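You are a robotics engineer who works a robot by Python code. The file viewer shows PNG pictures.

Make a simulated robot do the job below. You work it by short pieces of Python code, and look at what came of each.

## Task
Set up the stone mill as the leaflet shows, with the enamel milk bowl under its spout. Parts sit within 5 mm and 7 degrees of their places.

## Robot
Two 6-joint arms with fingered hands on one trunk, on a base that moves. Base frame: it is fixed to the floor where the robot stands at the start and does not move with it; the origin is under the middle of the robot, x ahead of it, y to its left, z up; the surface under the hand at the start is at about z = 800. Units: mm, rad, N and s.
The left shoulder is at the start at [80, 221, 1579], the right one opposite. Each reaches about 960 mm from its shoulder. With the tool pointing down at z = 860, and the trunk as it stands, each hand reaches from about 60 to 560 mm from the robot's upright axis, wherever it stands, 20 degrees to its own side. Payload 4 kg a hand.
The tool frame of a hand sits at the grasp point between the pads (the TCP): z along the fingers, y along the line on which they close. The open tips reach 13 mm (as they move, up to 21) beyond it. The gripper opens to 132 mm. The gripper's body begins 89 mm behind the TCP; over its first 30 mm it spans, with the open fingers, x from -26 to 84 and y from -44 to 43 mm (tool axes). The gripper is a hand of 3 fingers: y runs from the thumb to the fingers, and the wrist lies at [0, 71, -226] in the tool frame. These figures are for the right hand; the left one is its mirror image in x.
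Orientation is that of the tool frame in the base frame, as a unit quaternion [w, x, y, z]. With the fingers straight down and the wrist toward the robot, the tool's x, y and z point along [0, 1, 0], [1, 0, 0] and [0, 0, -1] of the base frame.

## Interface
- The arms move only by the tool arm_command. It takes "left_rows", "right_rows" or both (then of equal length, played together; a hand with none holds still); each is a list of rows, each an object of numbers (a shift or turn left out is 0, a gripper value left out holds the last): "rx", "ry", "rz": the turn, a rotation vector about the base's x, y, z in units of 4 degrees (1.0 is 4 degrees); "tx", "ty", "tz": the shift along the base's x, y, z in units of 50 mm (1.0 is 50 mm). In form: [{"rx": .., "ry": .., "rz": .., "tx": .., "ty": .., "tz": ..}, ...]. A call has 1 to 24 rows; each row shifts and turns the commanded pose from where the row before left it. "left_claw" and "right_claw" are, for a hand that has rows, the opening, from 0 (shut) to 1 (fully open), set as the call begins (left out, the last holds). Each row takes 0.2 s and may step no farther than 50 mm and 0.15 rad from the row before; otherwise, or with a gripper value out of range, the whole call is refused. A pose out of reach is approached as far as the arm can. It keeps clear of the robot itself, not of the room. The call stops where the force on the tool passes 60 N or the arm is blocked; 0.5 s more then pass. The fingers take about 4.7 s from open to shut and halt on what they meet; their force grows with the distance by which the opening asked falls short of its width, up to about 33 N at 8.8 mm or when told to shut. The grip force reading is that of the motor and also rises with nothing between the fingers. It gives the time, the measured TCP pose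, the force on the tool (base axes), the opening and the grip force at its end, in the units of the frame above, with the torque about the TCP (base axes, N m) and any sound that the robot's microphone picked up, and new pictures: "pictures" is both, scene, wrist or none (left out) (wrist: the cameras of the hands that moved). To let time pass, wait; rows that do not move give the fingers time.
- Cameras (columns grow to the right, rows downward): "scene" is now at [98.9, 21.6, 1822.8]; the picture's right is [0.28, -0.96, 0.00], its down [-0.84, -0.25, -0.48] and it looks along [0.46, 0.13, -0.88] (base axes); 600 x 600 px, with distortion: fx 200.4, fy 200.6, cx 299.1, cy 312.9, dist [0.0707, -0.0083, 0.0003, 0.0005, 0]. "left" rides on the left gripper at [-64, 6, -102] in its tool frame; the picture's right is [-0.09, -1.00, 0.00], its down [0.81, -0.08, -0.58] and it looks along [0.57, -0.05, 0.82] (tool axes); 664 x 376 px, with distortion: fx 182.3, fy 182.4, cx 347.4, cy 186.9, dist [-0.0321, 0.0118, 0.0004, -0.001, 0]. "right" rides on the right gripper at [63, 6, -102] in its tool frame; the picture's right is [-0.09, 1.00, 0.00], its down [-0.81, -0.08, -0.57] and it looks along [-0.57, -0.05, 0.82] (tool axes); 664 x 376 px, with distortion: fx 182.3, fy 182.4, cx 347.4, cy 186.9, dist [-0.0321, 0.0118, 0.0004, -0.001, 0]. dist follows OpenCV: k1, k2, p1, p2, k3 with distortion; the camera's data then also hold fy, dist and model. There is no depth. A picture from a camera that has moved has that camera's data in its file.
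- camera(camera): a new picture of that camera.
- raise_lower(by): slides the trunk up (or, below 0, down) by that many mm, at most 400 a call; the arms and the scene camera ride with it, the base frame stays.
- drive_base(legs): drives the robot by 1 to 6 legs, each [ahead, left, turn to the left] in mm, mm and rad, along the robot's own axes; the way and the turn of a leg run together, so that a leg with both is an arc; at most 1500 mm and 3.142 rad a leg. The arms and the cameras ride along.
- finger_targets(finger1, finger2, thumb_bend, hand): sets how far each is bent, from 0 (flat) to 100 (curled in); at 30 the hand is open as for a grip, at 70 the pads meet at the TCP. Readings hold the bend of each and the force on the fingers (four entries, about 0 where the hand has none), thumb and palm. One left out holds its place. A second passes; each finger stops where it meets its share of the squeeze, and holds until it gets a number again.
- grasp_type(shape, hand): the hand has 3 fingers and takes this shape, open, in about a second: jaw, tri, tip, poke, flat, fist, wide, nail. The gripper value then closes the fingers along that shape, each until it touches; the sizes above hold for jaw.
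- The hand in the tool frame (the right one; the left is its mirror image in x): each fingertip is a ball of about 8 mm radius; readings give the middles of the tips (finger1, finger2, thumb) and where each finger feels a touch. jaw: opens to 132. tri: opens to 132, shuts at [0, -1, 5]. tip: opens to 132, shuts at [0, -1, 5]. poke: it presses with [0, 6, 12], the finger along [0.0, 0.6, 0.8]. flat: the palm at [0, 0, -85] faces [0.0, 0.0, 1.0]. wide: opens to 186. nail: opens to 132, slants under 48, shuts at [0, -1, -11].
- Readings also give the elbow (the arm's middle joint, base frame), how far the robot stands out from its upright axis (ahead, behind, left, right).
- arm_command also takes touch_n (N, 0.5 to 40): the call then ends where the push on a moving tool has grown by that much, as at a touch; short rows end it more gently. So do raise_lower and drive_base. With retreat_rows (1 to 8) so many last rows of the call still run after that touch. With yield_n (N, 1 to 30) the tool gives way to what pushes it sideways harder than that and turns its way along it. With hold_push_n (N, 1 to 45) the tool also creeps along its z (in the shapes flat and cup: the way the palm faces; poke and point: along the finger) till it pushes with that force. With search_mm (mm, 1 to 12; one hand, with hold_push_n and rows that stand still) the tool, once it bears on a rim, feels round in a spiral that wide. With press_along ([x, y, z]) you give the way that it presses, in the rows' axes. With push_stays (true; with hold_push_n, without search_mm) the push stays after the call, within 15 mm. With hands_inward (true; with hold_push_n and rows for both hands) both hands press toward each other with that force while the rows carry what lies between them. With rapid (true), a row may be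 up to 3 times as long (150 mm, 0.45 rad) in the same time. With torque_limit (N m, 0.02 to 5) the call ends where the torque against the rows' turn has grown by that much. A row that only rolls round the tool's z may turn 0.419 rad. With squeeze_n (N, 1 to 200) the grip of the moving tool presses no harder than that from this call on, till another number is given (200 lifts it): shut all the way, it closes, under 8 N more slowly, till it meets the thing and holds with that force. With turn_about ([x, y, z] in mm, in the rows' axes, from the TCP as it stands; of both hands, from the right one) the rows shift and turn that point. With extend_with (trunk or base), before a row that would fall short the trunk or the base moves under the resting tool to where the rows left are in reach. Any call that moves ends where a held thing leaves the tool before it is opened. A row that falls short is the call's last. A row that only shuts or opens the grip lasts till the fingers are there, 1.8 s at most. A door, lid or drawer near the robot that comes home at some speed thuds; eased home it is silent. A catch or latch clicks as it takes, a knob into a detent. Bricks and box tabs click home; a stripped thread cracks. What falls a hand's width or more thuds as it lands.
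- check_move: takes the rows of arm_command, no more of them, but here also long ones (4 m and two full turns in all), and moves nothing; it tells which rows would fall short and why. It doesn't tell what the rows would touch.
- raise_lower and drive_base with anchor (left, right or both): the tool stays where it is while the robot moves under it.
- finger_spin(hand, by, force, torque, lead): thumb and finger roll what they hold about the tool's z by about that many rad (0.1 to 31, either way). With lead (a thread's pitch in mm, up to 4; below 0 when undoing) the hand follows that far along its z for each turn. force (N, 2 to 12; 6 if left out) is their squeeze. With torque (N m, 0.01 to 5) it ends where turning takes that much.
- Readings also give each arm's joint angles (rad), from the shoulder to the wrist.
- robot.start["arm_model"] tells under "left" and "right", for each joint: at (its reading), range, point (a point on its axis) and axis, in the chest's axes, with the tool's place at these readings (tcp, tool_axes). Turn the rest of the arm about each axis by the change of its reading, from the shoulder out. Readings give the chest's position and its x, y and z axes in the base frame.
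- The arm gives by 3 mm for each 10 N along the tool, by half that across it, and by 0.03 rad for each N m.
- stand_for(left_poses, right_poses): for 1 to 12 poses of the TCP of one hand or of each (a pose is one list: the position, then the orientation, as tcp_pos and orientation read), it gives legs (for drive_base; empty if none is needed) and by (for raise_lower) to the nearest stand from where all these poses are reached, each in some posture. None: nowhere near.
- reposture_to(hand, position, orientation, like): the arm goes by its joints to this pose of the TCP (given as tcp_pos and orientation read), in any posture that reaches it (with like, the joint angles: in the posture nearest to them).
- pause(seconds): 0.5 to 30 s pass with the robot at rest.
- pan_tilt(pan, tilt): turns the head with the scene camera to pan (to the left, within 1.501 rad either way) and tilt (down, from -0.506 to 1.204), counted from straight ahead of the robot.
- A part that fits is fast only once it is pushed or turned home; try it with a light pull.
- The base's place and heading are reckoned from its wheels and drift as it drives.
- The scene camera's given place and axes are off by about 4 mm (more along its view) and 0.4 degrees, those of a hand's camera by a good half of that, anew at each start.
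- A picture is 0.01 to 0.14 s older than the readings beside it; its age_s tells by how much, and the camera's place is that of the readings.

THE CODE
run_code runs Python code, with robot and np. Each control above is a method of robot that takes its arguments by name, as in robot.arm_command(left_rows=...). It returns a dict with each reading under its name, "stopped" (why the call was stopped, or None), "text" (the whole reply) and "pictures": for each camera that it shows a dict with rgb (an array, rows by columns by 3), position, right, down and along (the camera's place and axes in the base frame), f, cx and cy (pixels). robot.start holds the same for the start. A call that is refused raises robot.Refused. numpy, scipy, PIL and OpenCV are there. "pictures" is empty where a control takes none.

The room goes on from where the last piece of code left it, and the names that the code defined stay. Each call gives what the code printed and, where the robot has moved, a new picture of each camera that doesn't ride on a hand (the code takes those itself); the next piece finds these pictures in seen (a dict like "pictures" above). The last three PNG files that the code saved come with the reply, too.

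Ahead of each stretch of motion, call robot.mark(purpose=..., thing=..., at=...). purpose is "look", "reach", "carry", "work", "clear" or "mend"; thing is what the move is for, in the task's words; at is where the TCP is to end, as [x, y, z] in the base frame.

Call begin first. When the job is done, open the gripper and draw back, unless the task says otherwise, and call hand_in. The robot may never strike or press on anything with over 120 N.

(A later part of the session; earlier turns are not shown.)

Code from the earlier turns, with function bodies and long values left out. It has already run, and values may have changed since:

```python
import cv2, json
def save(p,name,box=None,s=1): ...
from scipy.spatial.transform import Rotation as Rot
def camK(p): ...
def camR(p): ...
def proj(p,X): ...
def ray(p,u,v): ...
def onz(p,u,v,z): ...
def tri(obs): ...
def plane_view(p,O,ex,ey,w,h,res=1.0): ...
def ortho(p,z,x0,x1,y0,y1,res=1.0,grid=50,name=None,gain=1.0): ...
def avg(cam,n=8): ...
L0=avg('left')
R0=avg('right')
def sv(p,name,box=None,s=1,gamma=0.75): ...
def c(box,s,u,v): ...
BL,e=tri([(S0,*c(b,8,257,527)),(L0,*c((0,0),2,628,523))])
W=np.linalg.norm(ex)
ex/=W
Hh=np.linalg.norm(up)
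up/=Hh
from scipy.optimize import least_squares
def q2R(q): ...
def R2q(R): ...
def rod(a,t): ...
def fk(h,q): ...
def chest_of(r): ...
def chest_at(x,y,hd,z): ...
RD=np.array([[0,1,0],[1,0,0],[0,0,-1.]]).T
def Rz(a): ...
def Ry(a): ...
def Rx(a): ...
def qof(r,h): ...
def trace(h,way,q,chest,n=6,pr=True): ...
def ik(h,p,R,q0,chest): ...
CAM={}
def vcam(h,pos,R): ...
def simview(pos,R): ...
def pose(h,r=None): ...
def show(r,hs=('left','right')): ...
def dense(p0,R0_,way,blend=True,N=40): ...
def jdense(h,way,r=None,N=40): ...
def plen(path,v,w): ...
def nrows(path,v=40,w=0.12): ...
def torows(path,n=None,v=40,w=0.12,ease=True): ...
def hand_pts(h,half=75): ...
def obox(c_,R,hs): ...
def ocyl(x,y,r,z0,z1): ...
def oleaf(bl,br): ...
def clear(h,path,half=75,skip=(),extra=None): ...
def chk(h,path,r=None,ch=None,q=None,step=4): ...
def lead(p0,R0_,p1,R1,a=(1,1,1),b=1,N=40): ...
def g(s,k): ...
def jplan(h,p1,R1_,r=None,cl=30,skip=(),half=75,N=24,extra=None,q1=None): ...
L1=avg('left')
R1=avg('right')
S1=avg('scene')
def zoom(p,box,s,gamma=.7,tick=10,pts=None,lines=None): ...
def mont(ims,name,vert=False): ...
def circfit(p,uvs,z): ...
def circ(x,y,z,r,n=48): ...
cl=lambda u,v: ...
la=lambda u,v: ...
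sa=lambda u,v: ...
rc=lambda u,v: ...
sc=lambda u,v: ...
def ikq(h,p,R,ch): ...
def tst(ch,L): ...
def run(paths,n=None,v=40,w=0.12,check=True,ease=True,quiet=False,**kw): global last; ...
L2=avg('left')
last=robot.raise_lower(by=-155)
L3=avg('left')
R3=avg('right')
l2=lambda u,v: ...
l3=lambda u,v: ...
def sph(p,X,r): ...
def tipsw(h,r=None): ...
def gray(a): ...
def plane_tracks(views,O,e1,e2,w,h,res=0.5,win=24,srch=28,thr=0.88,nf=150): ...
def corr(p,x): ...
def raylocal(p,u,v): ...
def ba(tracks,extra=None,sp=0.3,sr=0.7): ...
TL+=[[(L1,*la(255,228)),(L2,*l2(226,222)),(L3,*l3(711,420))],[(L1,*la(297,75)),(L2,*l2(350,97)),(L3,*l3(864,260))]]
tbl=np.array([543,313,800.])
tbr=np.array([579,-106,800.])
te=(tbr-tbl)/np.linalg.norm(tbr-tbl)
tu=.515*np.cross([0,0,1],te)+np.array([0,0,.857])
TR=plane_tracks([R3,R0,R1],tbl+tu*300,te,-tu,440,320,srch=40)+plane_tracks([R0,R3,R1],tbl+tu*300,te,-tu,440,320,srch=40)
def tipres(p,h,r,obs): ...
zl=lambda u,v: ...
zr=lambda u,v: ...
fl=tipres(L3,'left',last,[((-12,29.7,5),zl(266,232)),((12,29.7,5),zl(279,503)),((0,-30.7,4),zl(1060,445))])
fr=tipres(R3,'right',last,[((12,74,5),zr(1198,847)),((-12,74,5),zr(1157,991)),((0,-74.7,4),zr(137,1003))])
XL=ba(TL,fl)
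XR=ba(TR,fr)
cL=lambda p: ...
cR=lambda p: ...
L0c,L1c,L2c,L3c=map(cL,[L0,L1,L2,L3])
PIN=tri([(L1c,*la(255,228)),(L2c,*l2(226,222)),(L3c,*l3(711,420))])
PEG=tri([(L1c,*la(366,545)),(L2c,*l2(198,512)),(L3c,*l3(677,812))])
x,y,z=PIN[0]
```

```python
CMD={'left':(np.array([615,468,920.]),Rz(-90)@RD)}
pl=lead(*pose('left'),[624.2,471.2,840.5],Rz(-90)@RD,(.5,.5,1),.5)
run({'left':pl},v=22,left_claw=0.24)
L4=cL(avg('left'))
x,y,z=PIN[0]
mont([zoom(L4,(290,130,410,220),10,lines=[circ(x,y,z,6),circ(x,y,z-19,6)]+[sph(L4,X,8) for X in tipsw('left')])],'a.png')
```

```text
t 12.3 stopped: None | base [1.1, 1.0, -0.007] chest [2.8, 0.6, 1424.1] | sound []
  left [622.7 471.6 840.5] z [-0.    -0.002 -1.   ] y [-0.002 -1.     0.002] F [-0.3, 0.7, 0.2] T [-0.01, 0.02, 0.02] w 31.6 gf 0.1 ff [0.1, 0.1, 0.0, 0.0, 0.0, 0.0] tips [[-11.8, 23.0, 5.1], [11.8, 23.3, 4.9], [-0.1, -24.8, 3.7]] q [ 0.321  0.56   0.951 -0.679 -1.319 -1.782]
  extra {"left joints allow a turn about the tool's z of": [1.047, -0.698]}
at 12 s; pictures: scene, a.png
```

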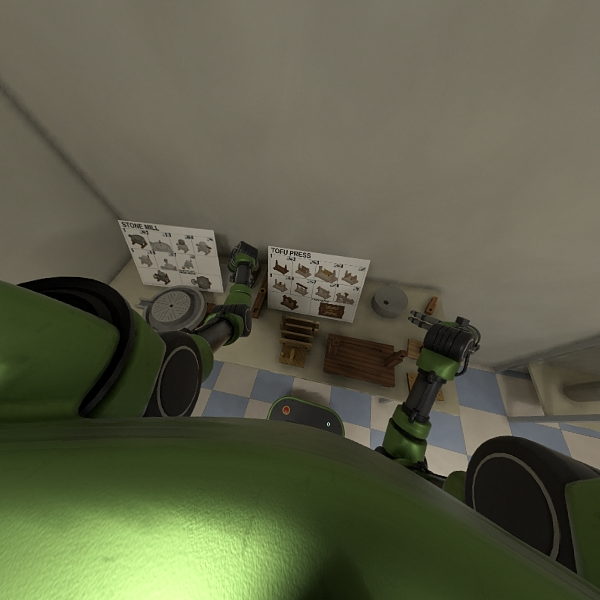

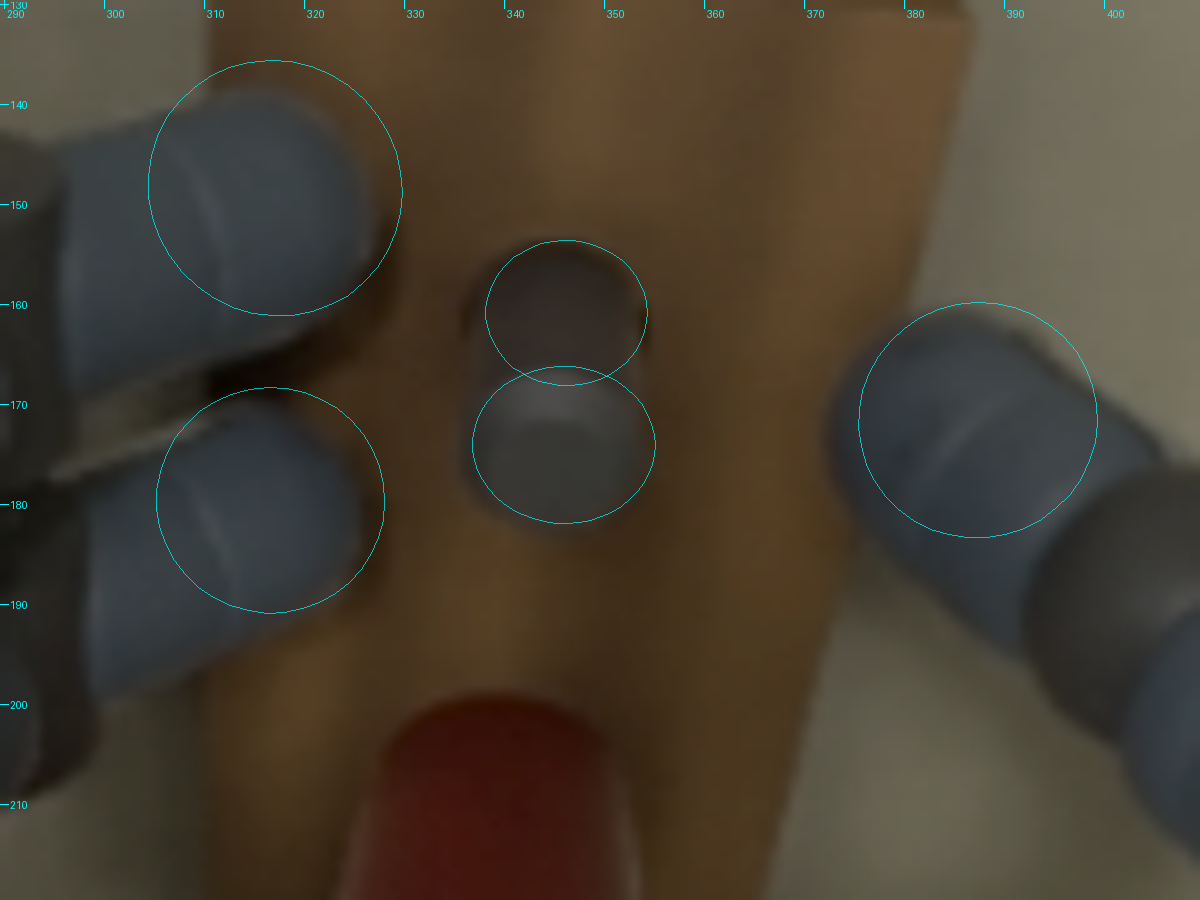

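```python
OFFS={'left':[CAM['left'][0],np.array([-65.099,6.065,-102.405])],'right':[CAM['right'][0],np.array([62.593,5.739,-101.291])]}
def Rfromcam(h,p):
    U,_,Vt=np.linalg.svd(camR(p).T@CAM[h][1]);return U@Vt
for h,p,t in [('left',L1,[472.6,737.7,1040]),('left',L2,[615,469.2,1077.4]),('right',R1,[516.7,-331.4,1201.7])]:
    OFFS[h].append(Rfromcam(h,p).T@(p['position']-t))
for h in ['left','right']:
    p=robot.camera(camera=h)['pictures'][h];OFFS[h].append(Rfromcam(h,p).T@(p['position']-pose(h)[0]));print(h,np.array(OFFS[h]),np.mean(OFFS[h],0),p['position'],Rot.from_matrix(Rfromcam(h,p)@pose(h)[1].T).as_rotvec())
print(R3['position'],R1['position'],L2['position'],L3['position'])
def toolcam(h):
    p={k:L0[k] for k in ['f','fy','cx','cy','dist']};p['position']=np.array([-64.3,6,-102.3]) if h=='left' else np.array([63,6,-102.])
    p['right'],p['down'],p['along']=CAM[h][1];return corr(p,XL if h=='left' else XR)
TC={h:toolcam(h) for h in ['left','right']}
print('pin in tool',onz(TC['left'],344.7,175.3,-1.5),onz(TC['left'],345,161,17.5))
print(proj(TC['left'],[[-12,23.5,5],[12,23.5,5],[0,-24.5,4]]))
```

```text
left [[ -65.146    5.554 -103.316]
 [ -65.099    6.065 -102.405]
 [ -63.392    5.141 -101.796]
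 [ -62.72     7.668 -101.309]
 [ -63.495    7.662 -101.859]] [ -63.971    6.418 -102.137] [559.4 464.2 942.5] [-0.     0.002  0.001]
right [[  63.425    5.62  -102.88 ]
 [  62.593    5.739 -101.291]
 [  61.773    5.872 -102.843]
 [  61.607    5.175 -101.181]] [  62.35     5.602 -102.049] [ 401.7 -326.3 1075.4] [ 0.005 -0.003 -0.001]
[ 401.6 -326.3 1075.9] [ 400.3 -325.8 1230.8] [ 551.8  461.4 1178.4] [ 550.4  462.  1023.9]
pin in tool [ 1.89   2.385 -1.5  ] [ 1.101  2.494 17.5  ]
[[313.861 148.956]
 [314.257 180.194]
 [383.957 171.931]]
at 12 s; pictures: none, as the robot has not moved
```

```python
def row(dx=0,dy=0,dz=0,rx=0,ry=0,rz=0): return dict(tx=float(dx)/50,ty=float(dy)/50,tz=float(dz)/50,rx=float(rx)/4,ry=float(ry)/4,rz=float(rz)/4)
last=robot.arm_command(left_rows=[row(1.4,0.3,0)]+[row()]*4,left_claw=0,squeeze_n=8);show(last,['left']);print(last['text'])
L5=cL(avg('left'))
mont([zoom(L5,(290,130,410,220),10)],'a.png')
```

```text
t 14.0 stopped: None | base [1.1, 1.0, -0.007] chest [2.8, 0.6, 1424.1] | sound []
  left [623.7 470.4 840.8] z [-0.    -0.002 -1.   ] y [-0.002 -1.     0.002] F [-0.5, 0.4, 0.2] T [0.02, 0.0, 0.04] w 0.8 gf 6.3 ff [3.8, 1.8, 0.0, 0.1, 4.3, 0.1] tips [[-11.9, 10.0, 5.2], [12.0, 7.2, 4.5], [0.2, -9.0, 4.3]] q [ 0.321  0.564  0.944 -0.679 -1.318 -1.78 ]
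  extra {'left_mean force': [0.15, -0.14, 0.19], 'left_touch': [[-5.5, 5.6, 5.1], [4.7, 5.0, 5.3], [0.0, -1.6, 4.0]], 'right_mean force': [-0.07, 0.11, 0.25], "left joints allow a turn about the tool's z of": [1.047, -0.698]}
time: 14.0
left_tcp_pos: [623.7, 470.4, 840.8]
left_orientation: [0.001, 1.0, -0.001, 0.0]
left_contact_force: [-0.5, 0.4, 0.2]
left_mean force: [0.15, -0.14, 0.19]
left_torque: [0.02, 0.0, 0.04]
left_grip_width: 0.8
left_gripper_force: 6.3
left_shape: jaw
left_bend: [69.0, 71.0, 70.0]
left_finger forces: [3.8, 1.8, 0.0, 0.1, 4.3, 0.1]
left_fingertips: [[-11.9, 10.0, 5.2], [12.0, 7.2, 4.5], [0.2, -9.0, 4.3]]
left_touch: [[-5.5, 5.6, 5.1], [4.7, 5.0, 5.3], [0.0, -1.6, 4.0]]
left_joint angles: [0.321, 0.564, 0.0, 0.944, -0.679, -1.318, -1.78]
left_elbow: [300.8, 293.5, 1127.7]
right_tcp_pos: [516.9, -331.0, 1047.2]
right_orientation: [0.381, -0.003, 0.925, -0.001]
right_contact_force: [0.2, 0.1, 0.1]
right_mean force: [-0.07, 0.11, 0.25]
right_torque: [0.0, -0.01, 0.01]
right_grip_width: 132.1
right_gripper_force: 0.2
right_shape: jaw
right_bend: [30.0, 30.0, 30.0]
right_finger forces: [0.0, 0.1, 0.1, 0.0, 0.0, 0.0]
right_fingertips: [[12.2, 74.0, 4.3], [-12.9, 73.7, 5.0], [-0.6, -74.3, 3.9]]
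right_joint angles: [0.147, -0.169, 0.0, 2.335, -0.606, -1.347, -1.55]
right_elbow: [54.0, -216.9, 1047.9]
left joints allow a turn about the tool's z of: [1.047, -0.698]
trunk travel left (down, up): [-676.0, 164.0]
robot x, y, heading: [1.1, 1.0, -0.007]
stands out: [671.0, 290.0, 527.0, 418.0]
chest position: [2.8, 0.6, 1424.1]
chest axes: [[1.0, 0.0, -0.0023], [0.0, 1.0, -0.0004], [0.0023, 0.0004, 1.0]]
head pan, tilt: [0.284, 1.065]
at 14 s; pictures: scene, a.png
```

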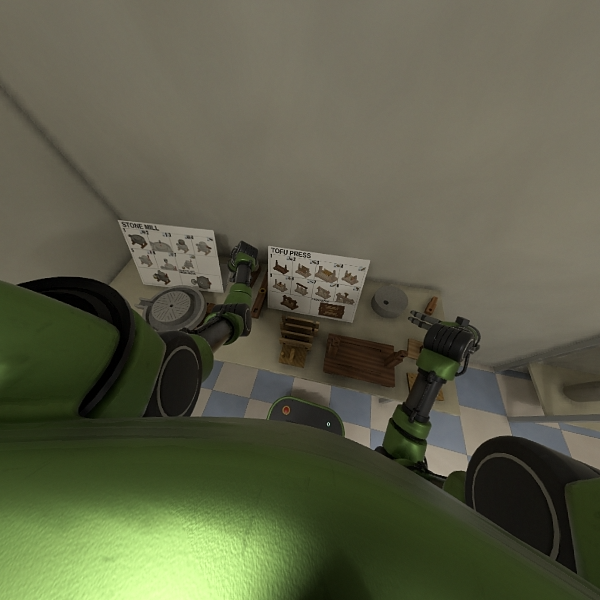

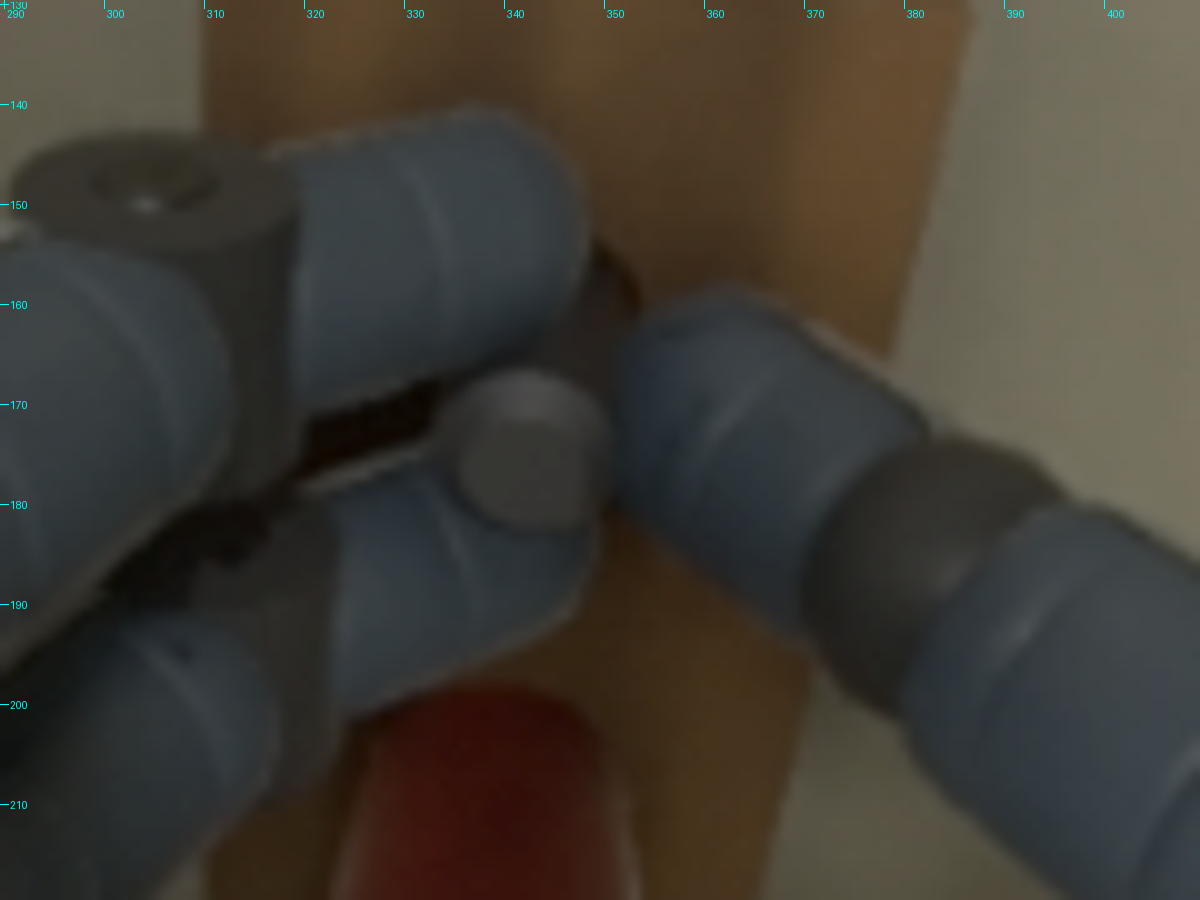

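```python
robot.mark(purpose='carry',thing='pivot pin',at=[372,660,955])
last=robot.arm_command(left_rows=[row(0,0,d) for d in [3,6,8,10,12,12]]);show(last,['left'])
L6=cL(avg('left'))
mont([zoom(L5,(315,140,375,200),11),zoom(L6,(315,140,375,200),11)],'a.png')
sv(L6,'l.png',(250,80,450,230),6)
```

```text
t 16.5 stopped: None | base [1.1, 1.0, -0.007] chest [3.0, 0.7, 1424.1] | sound []
  left [625.9 472.7 892.3] z [-0.    -0.002 -1.   ] y [-0.002 -1.     0.002] F [0.2, 0.3, 0.2] T [-0.02, 0.0, 0.05] w 0.9 gf 7.8 ff [6.1, 3.5, 0.1, 0.0, 5.8, 0.0] tips [[-11.9, 10.0, 5.2], [12.6, 4.0, 3.0], [-0.2, -5.8, 2.9]] q [ 0.323  0.552  1.115 -0.66  -1.44  -1.881]
  extra {'left_touch': [[-6.1, 8.0, 5.2], [5.0, 5.7, 2.9], [-0.2, 0.9, 3.8]], "left joints allow a turn about the tool's z of": [0.873, -1.222]}
at 17 s; pictures: scene, a.png, l.png
```

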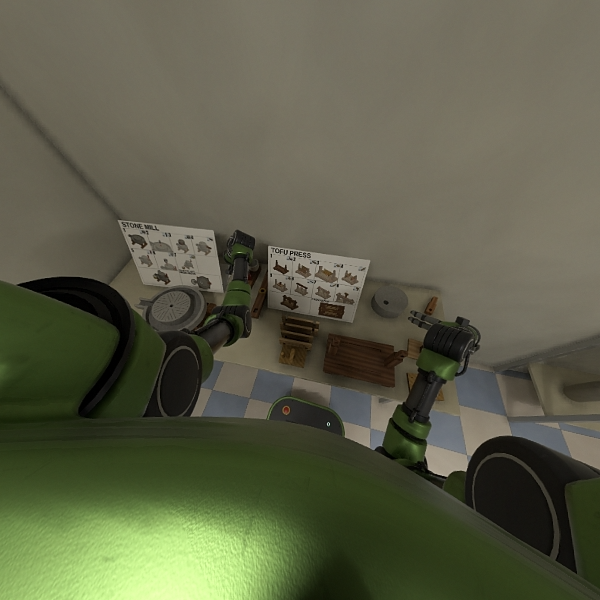

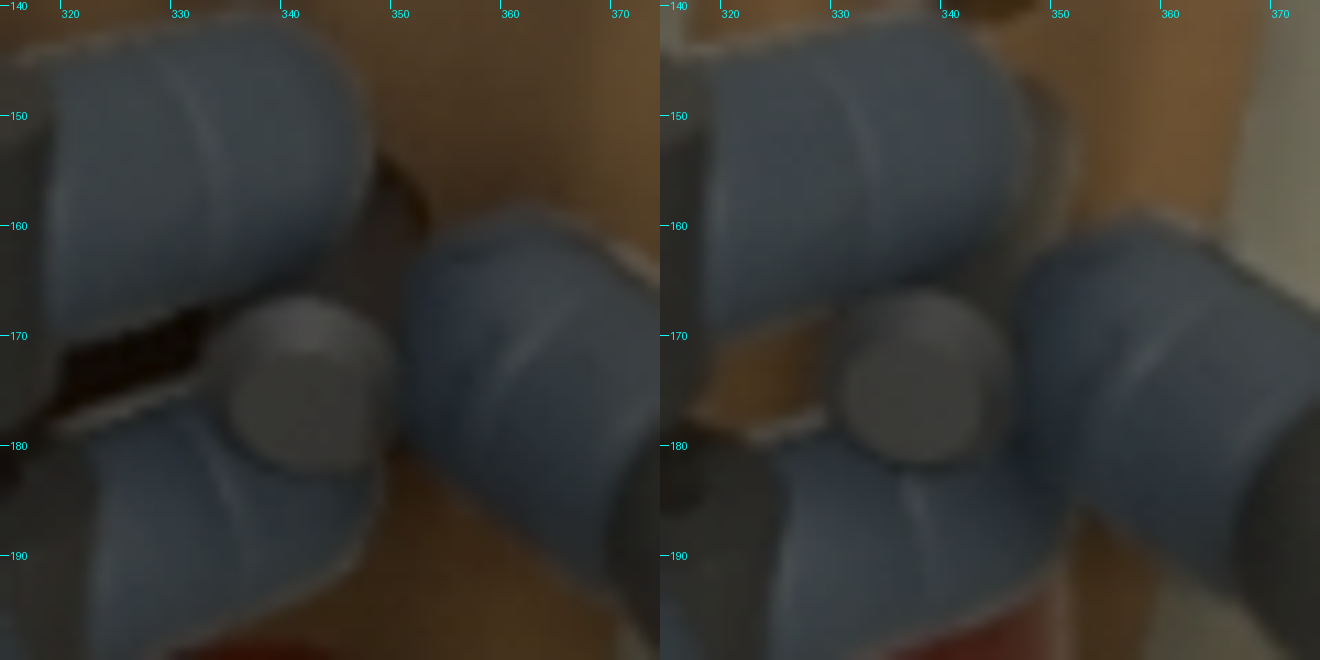

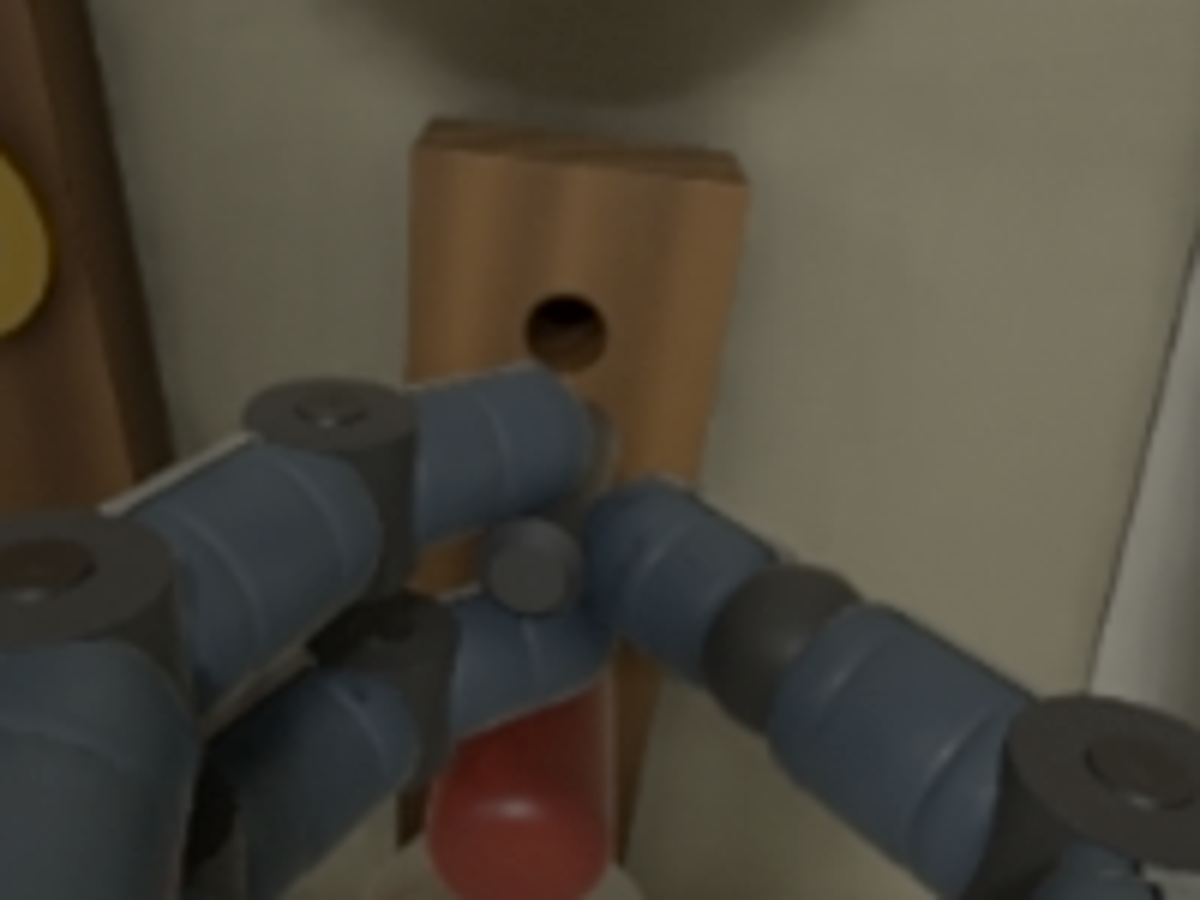

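```python
T=TC['left']
print('top',onz(T,338.3,175,-1.5),'bottom',[onz(T,345.5,152,z) for z in (30,35,40)])
H0=tri([(L0c,*cl(625,740)),(S1,*c((150,290),12,478,385))]);print(H0)
pl=lead(*pose('left'),[H0[0][0],H0[0][1]+4.5,1015],Rz(-90)@RD,(1.2,1.6,.4),1)
print(clear('left',pl,half=10,extra=[((0,4,38),7)]))
run({'left':pl})
L7=cL(avg('left'));S7=avg('scene')
mont([zoom(L6,(315,120,375,200),11),zoom(L7,(315,120,375,200),11)],'a.png')
sv(L7,'l.png',None,2)
```

```text
top [ 2.056  6.611 -1.5  ] bottom [array([-0.493,  2.389, 30.   ]), array([ 1.764,  2.244, 35.   ]), array([ 4.021,  2.1  , 40.   ])]
(array([372.094, 658.36 , 936.921]), [array([ 0.6, -3.3]), array([-0.7, -0.5])])
{'leafM': (43, 's0.00', 'pt5'), 'leafT': (66, 's0.00', 'pt9'), 'millbase': (26, 's0.68', 'pt10'), 'table': (47, 's0.00', 'pt10'), 'peg': (14, 's0.00', 'pt1'), 'hopper': (67, 's0.00', 'pt1'), 'bowl': (57, 's0.12', 'pt10')}
t 19.3 stopped: None | base [1.1, 1.0, -0.007] chest [2.0, 1.9, 1423.5] | sound []
  left [ 372.   662.  1014.6] z [-0.    -0.004 -1.   ] y [-0.002 -1.     0.004] F [0.7, -0.3, -1.2] T [-0.05, 0.02, -0.02] w 0.9 gf 7.9 ff [5.9, 3.3, 0.0, 0.0, 5.6, 0.0] tips [[-11.9, 10.0, 5.2], [12.6, 4.0, 3.0], [-0.2, -5.8, 2.9]] q [ 0.908  0.351  1.803 -0.405 -1.571 -2.602]
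  extra {'left_touch': [[-5.6, 7.9, 5.4], [5.2, 6.2, 2.9], [-0.2, -0.4, 4.7]], "left joints allow a turn about the tool's z of": [0.349, -0.873]}
at 19 s; pictures: scene, a.png, l.png
```

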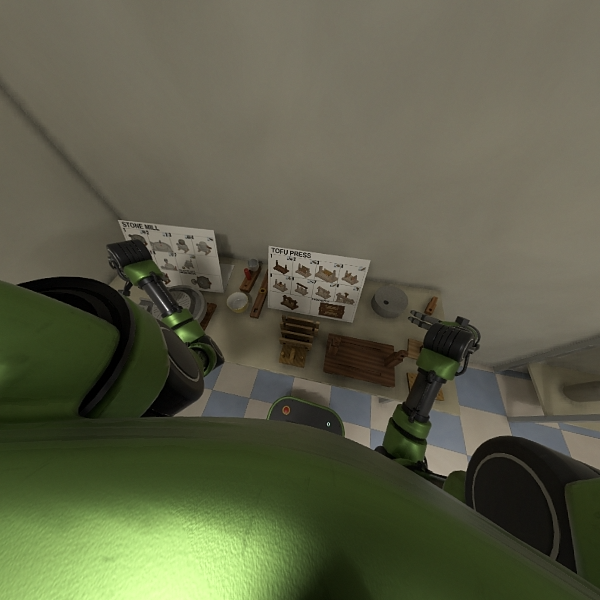

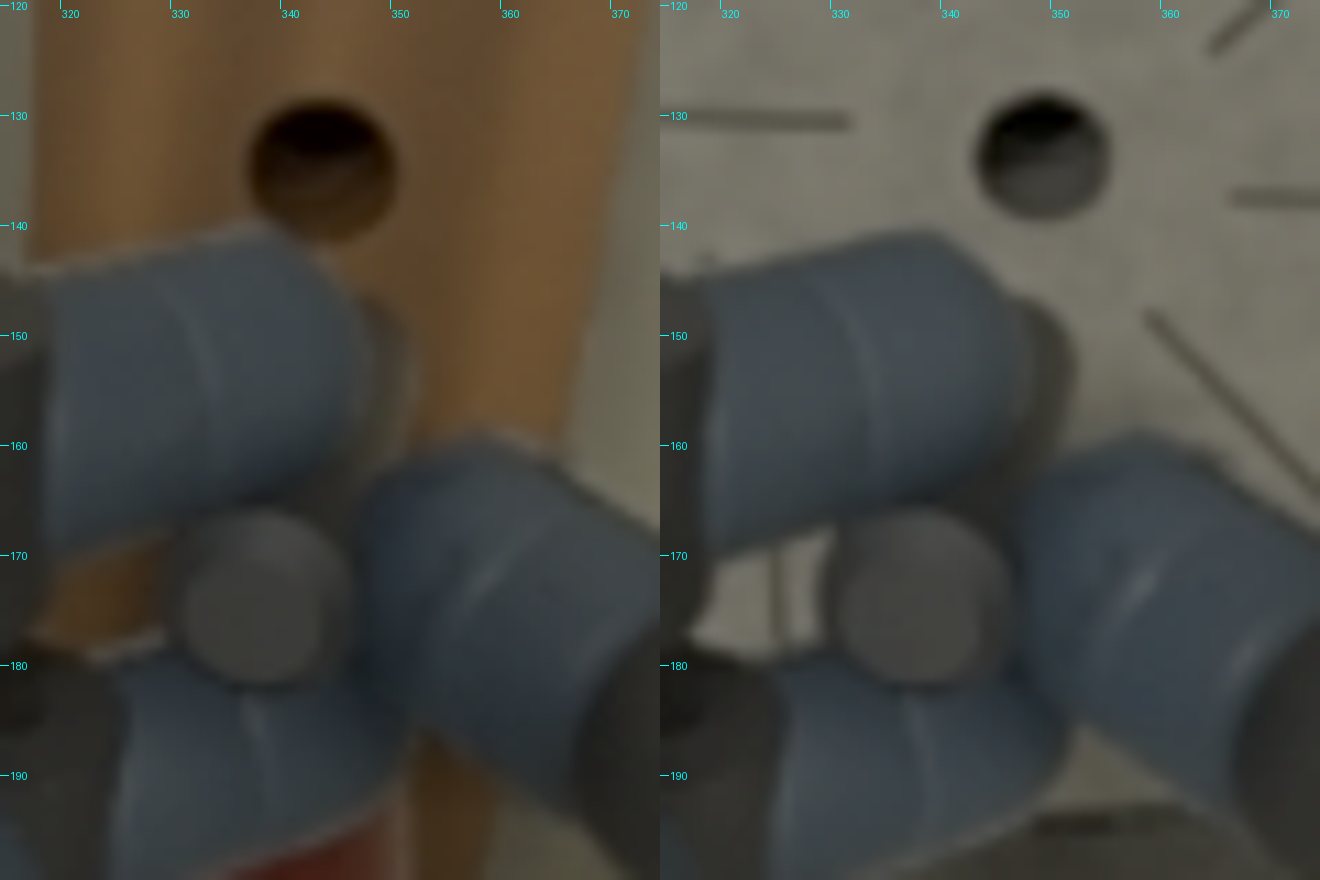

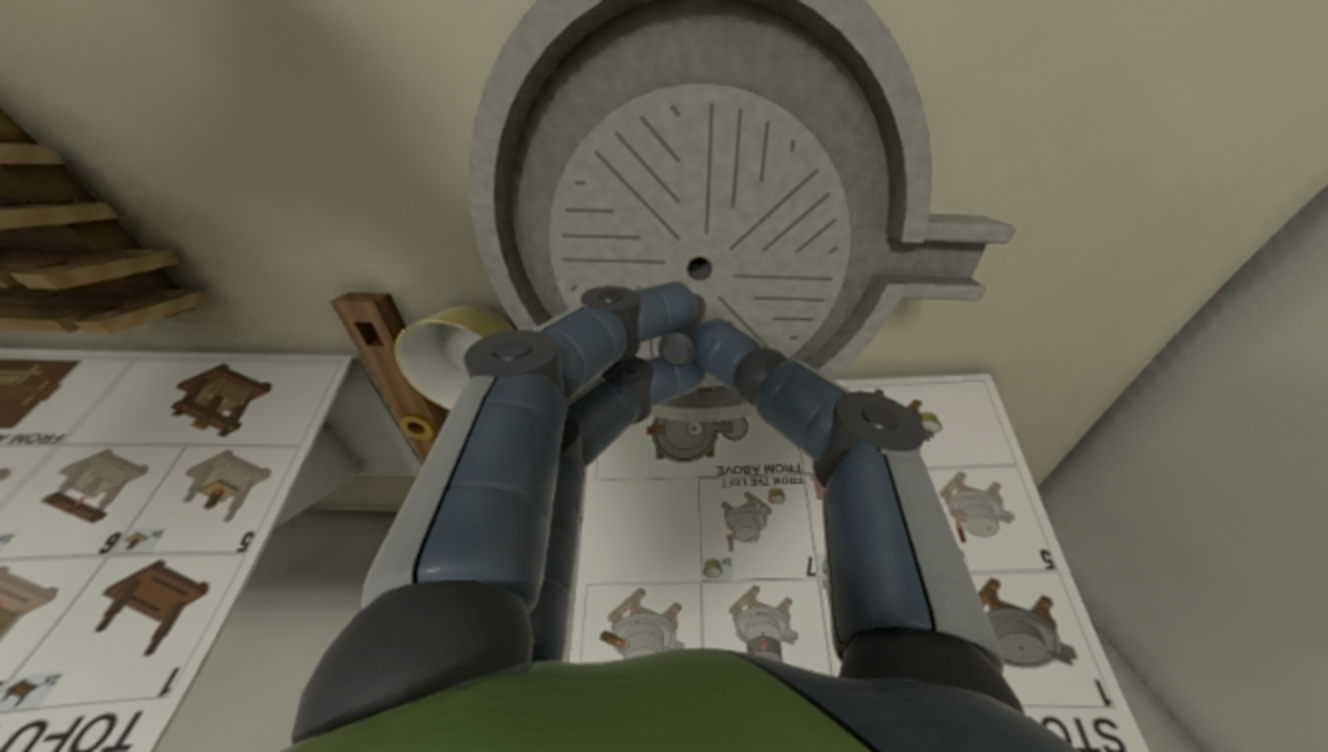

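```python
z7=lambda u,v:c((315,120),11,u-660,v)
HOLE=tri([(L0c,*cl(625,740)),(L7,*z7(1043,156))]);print(HOLE)
z=HOLE[0][2]
print('hole r',circfit(L7,[z7(*x) for x in [(976,156),(1110,157),(1043,91),(1043,221)]],z))
f2=lambda u,v:c((0,0),2,u,v)
print('bed L7',circfit(L7,[f2(*x) for x in [(550,245),(700,83),(851,240),(585,145),(810,140),(815,330)]],z))
print('bed L0',circfit(L0c,[cl(*x) for x in [(293,720),(330,620),(430,520),(560,450),(700,424),(850,455),(940,525),(340,850),(450,925),(620,948),(780,900)]],z))
def tcp_cam(h,p):
    R=camR(p).T@camR(TC[h]);U,_,Vt=np.linalg.svd(R);R=U@Vt;return p['position']-R@TC[h]['position'],R
print(tcp_cam('left',L7)[0],pose('left')[0])
def cyl(a,b_,r,n=32):
    a=np.array(a,float);b_=np.array(b_,float);d=(b_-a)/np.linalg.norm(b_-a);u=np.cross(d,[1,0.01,0]);u/=np.linalg.norm(u);v=np.cross(d,u)
    return [[e+r*(u*np.cos(t)+v*np.sin(t)) for t in np.linspace(0,2*np.pi,n+1)] for e in (a,b_)]
def intool(h,p): q=dict(TC[h]);q['rgb']=p['rgb'];return q
mont([zoom(intool('left',L7),(322,122,366,188),14,lines=cyl([1.5,6.5,0],[1.5,2,34],5.8)),zoom(L7,(430,90,520,165),8)],'a.png')
ortho(L7,z,240,520,500,860,0.3,20,'b.png',1.4)
```

```text
(array([372.195, 663.044, 937.79 ]), [array([-0.4,  0.3]), array([-0.4, -0.5])])
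hole r (array([372.75 , 663.469,   6.098]), np.float64(0.036073395316983614))
bed L7 (array([373.326, 663.713,  73.673]), np.float64(1.188687066218165))
bed L0 (array([370.659, 663.022,  74.865]), np.float64(1.092610501981369))
[ 372.684  662.59  1013.842] [ 372.   662.  1014.6]
at 19 s; pictures: a.png, b.png
```

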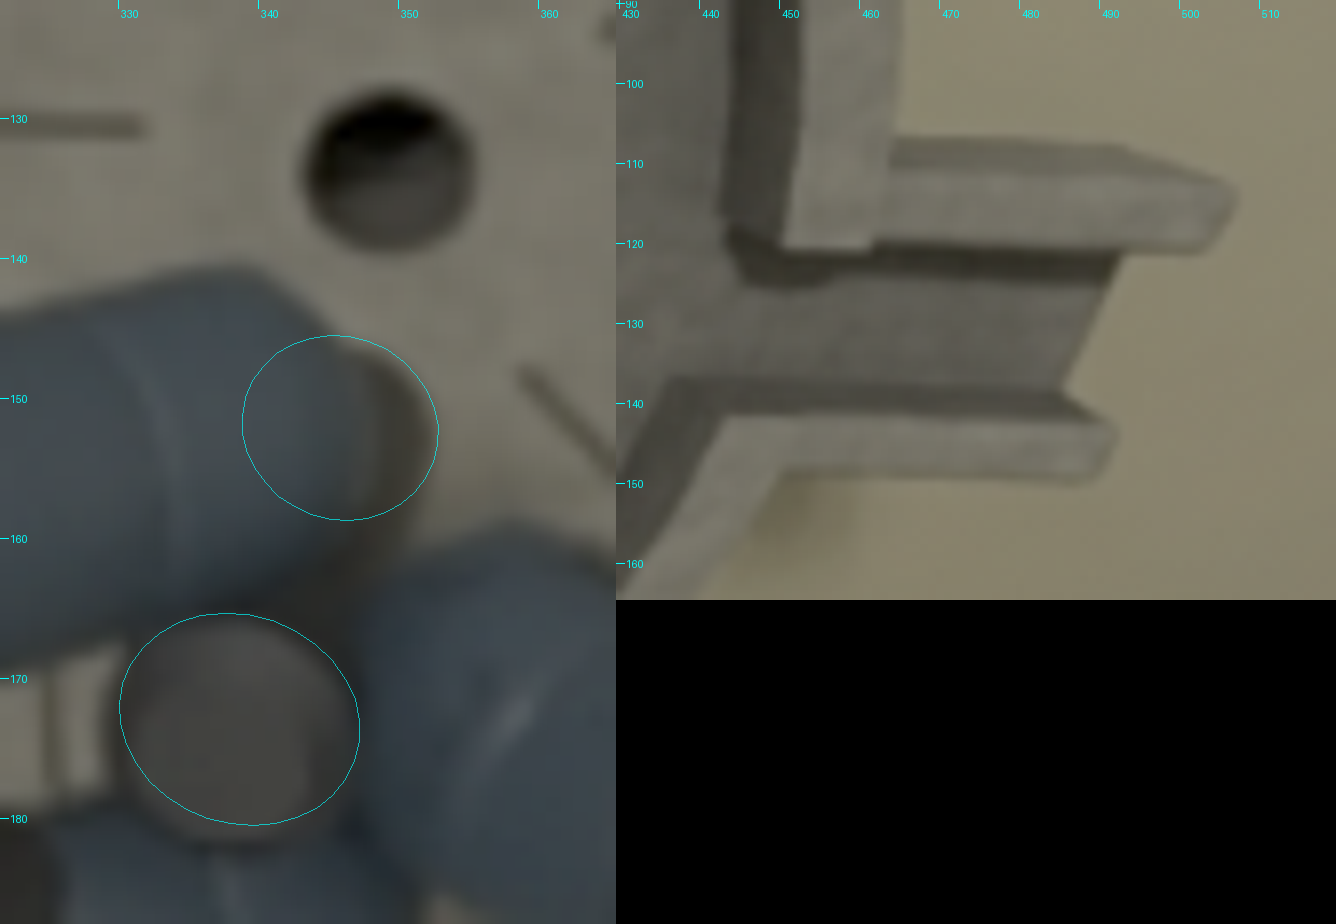

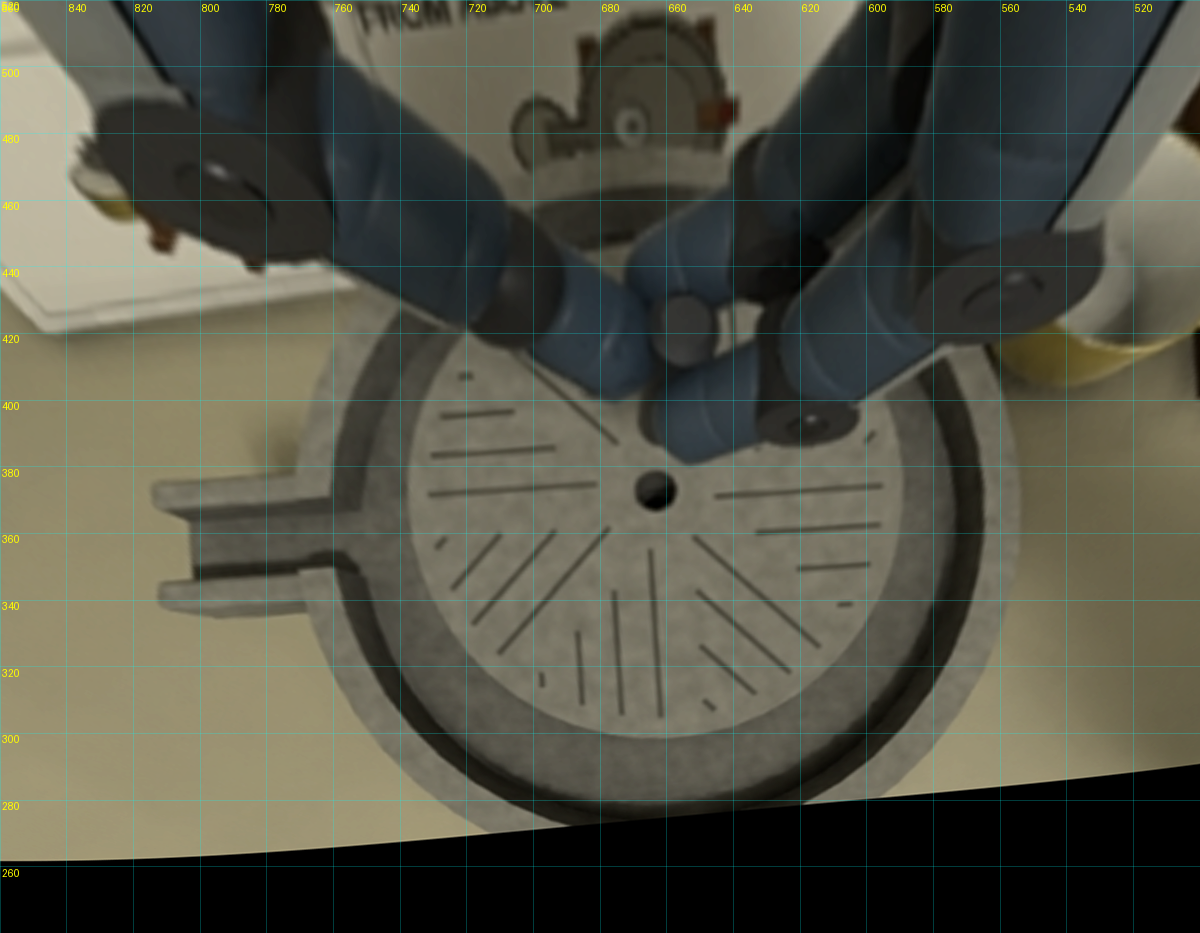

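```python
def est(h):
    p=robot.camera(camera=h)['pictures'][h];a,Ra=tcp_cam(h,corr(p,XL if h=='left' else XR));b_,Rb=pose(h)
    return (a+b_)/2,Rot.from_matrix([Ra,Rb]).mean().as_matrix()
HC=np.array([372.8,663.4,937.]);tipP=np.array([0.8,2.4,34])
Rp=Rx(-6.5)@Rz(-90)@RD
tg=HC+[0,0,6]-Rp@tipP;print(tg)
run({'left':lead(*est('left'),tg,Rp,(.5,.5,1),.6)},v=12,w=0.05)
L8=cL(avg('left'));p,R=est('left');print('tip',p+R@tipP)
mont([zoom(L8,(322,122,382,188),14,lines=[circ(*HC,6.1)])],'a.png')
ortho(L8,937.8,290,450,580,750,0.2,20,'b.png',1.4)
```

```text
[372.    669.633 976.51 ]
t 20.9 stopped: None | base [1.1, 1.0, -0.007] chest [2.0, 2.0, 1423.5] | sound []
  left [371.2 669.9 975.3] z [-0.002 -0.106 -0.994] y [-0.002 -0.994  0.106] F [0.4, -0.3, -0.6] T [0.0, -0.02, 0.0] w 0.9 gf 8.0 ff [5.9, 3.3, 0.0, 0.1, 5.6, 0.1] tips [[-11.9, 10.0, 5.2], [12.6, 4.0, 3.0], [-0.2, -5.8, 2.9]] q [ 0.946  0.375  1.663 -0.33  -1.539 -2.592]
  extra {'left_touch': [[-5.7, 8.7, 5.8], [5.3, 6.3, 3.5], [0.4, 0.5, 3.5]], "left joints allow a turn about the tool's z of": [0.349, -1.047]}
tip [372.696 663.969 941.713]
at 21 s; pictures: scene, a.png, b.png
```

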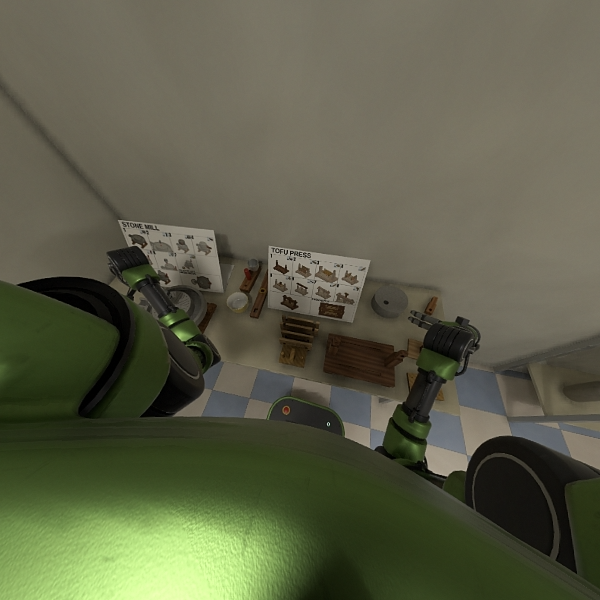

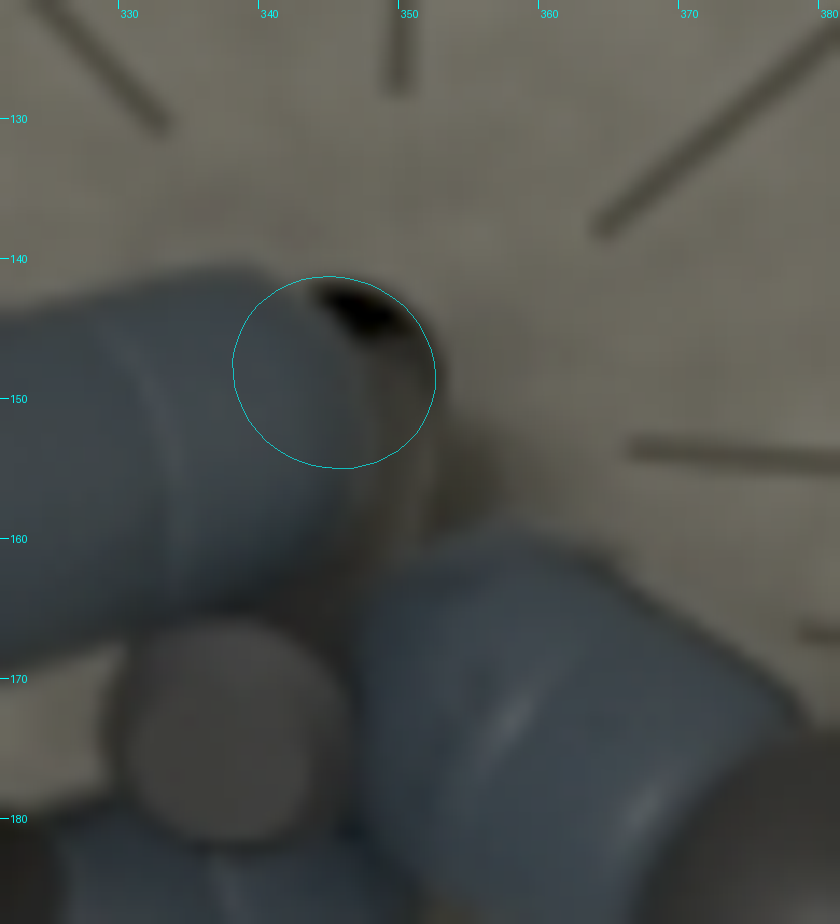

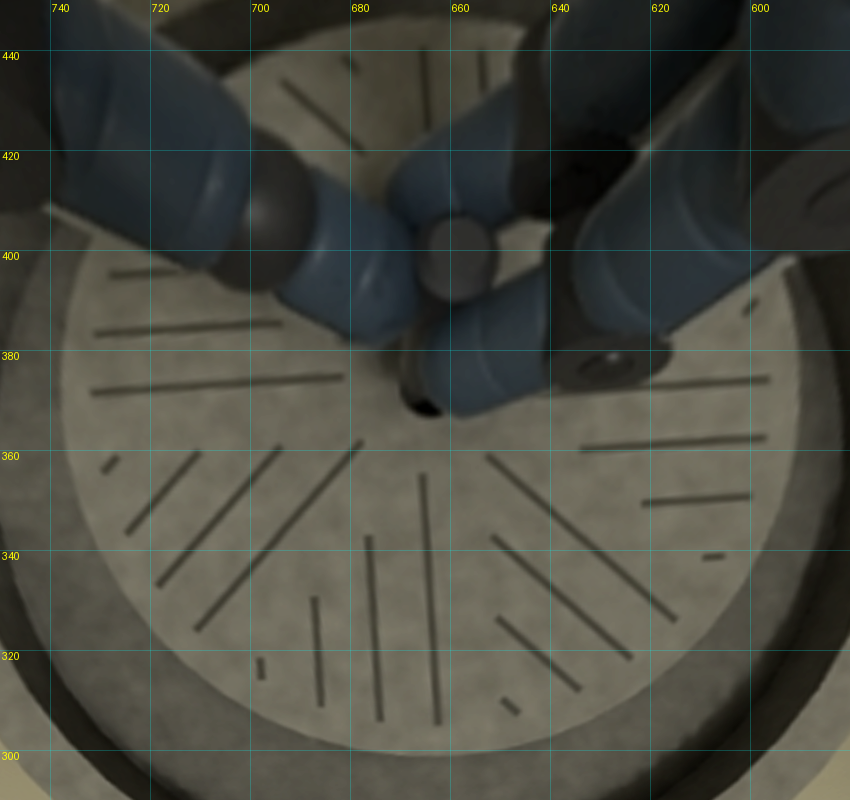

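```python
last=robot.arm_command(left_rows=[row(0.1,0.2,-2.5)]+[row(0,0,-2.5)]*8,touch_n=5);show(last,['left'])
L9=cL(avg('left'));p,R=est('left');print('tip',p+R@tipP)
mont([zoom(L9,(322,122,382,188),14,lines=[circ(*HC,6.1)])],'a.png')
```

```text
t 23.2 stopped: None | base [1.1, 1.0, -0.007] chest [2.0, 2.0, 1423.5] | sound []
  left [371.7 669.5 953.7] z [-0.    -0.108 -0.994] y [-0.002 -0.994  0.108] F [-0.4, -0.2, 0.9] T [-0.01, 0.03, -0.01] w 0.9 gf 8.5 ff [6.0, 3.5, 0.0, 0.0, 5.3, 0.0] tips [[-11.9, 10.0, 5.2], [12.6, 4.0, 3.0], [-0.2, -5.8, 2.9]] q [ 0.948  0.358  1.621 -0.332 -1.484 -2.574]
  extra {'left_touch': [[-5.8, 8.2, 5.5], [5.2, 6.1, 3.3], [0.4, 1.1, 3.7]], "left joints allow a turn about the tool's z of": [0.349, -1.047]}
tip [372.637 663.266 920.127]
at 23 s; pictures: scene, a.png
```

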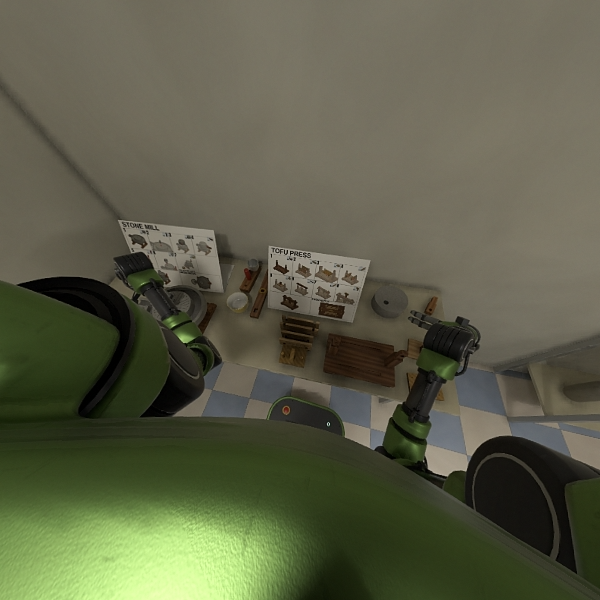

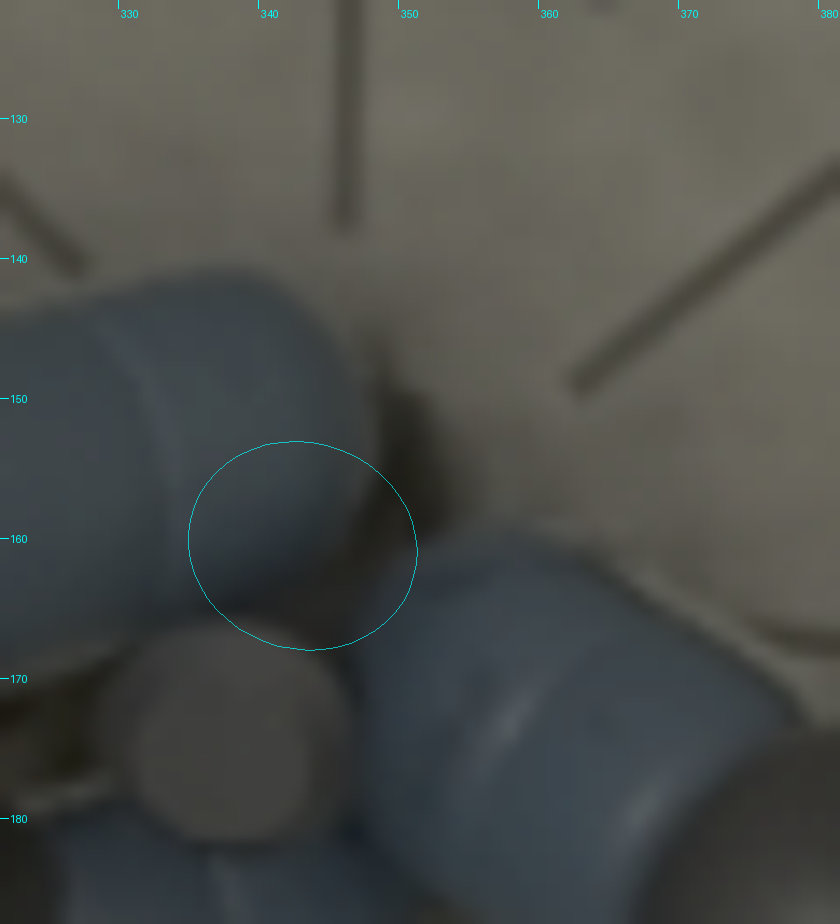

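```python
robot.mark(purpose='work',thing='pivot pin',at=[372,669,949])
last=robot.arm_command(left_rows=[row(0,0,-1.5)]*5,touch_n=7);show(last,['left'])
L9=cL(avg('left'));p,R=est('left');print('tip',p+R@tipP)
mont([zoom(L9,(322,122,382,188),14,lines=[circ(*HC,6.1)])],'a.png')
```

```text
t 24.5 stopped: None | base [1.1, 1.0, -0.007] chest [1.6, 1.6, 1423.6] | sound []
  left [372.2 670.6 947.8] z [ 0.002 -0.104 -0.995] y [-0.002 -0.995  0.104] F [0.5, 0.7, 5.0] T [-0.02, 0.03, 0.0] w 0.8 gf 8.0 ff [8.3, 4.8, 0.0, 0.0, 7.9, 0.0] tips [[-12.2, 8.4, 5.2], [12.6, 4.0, 3.0], [-0.3, -6.6, 2.2]] q [ 0.946  0.353  1.611 -0.333 -1.468 -2.567]
  extra {'left_touch': [[-7.1, 7.6, 7.2], [6.1, 6.1, 2.6], [0.4, -1.2, 5.9]], "left joints allow a turn about the tool's z of": [0.349, -1.047]}
tip [373.119 664.317 913.831]
at 24 s; pictures: scene, a.png
```

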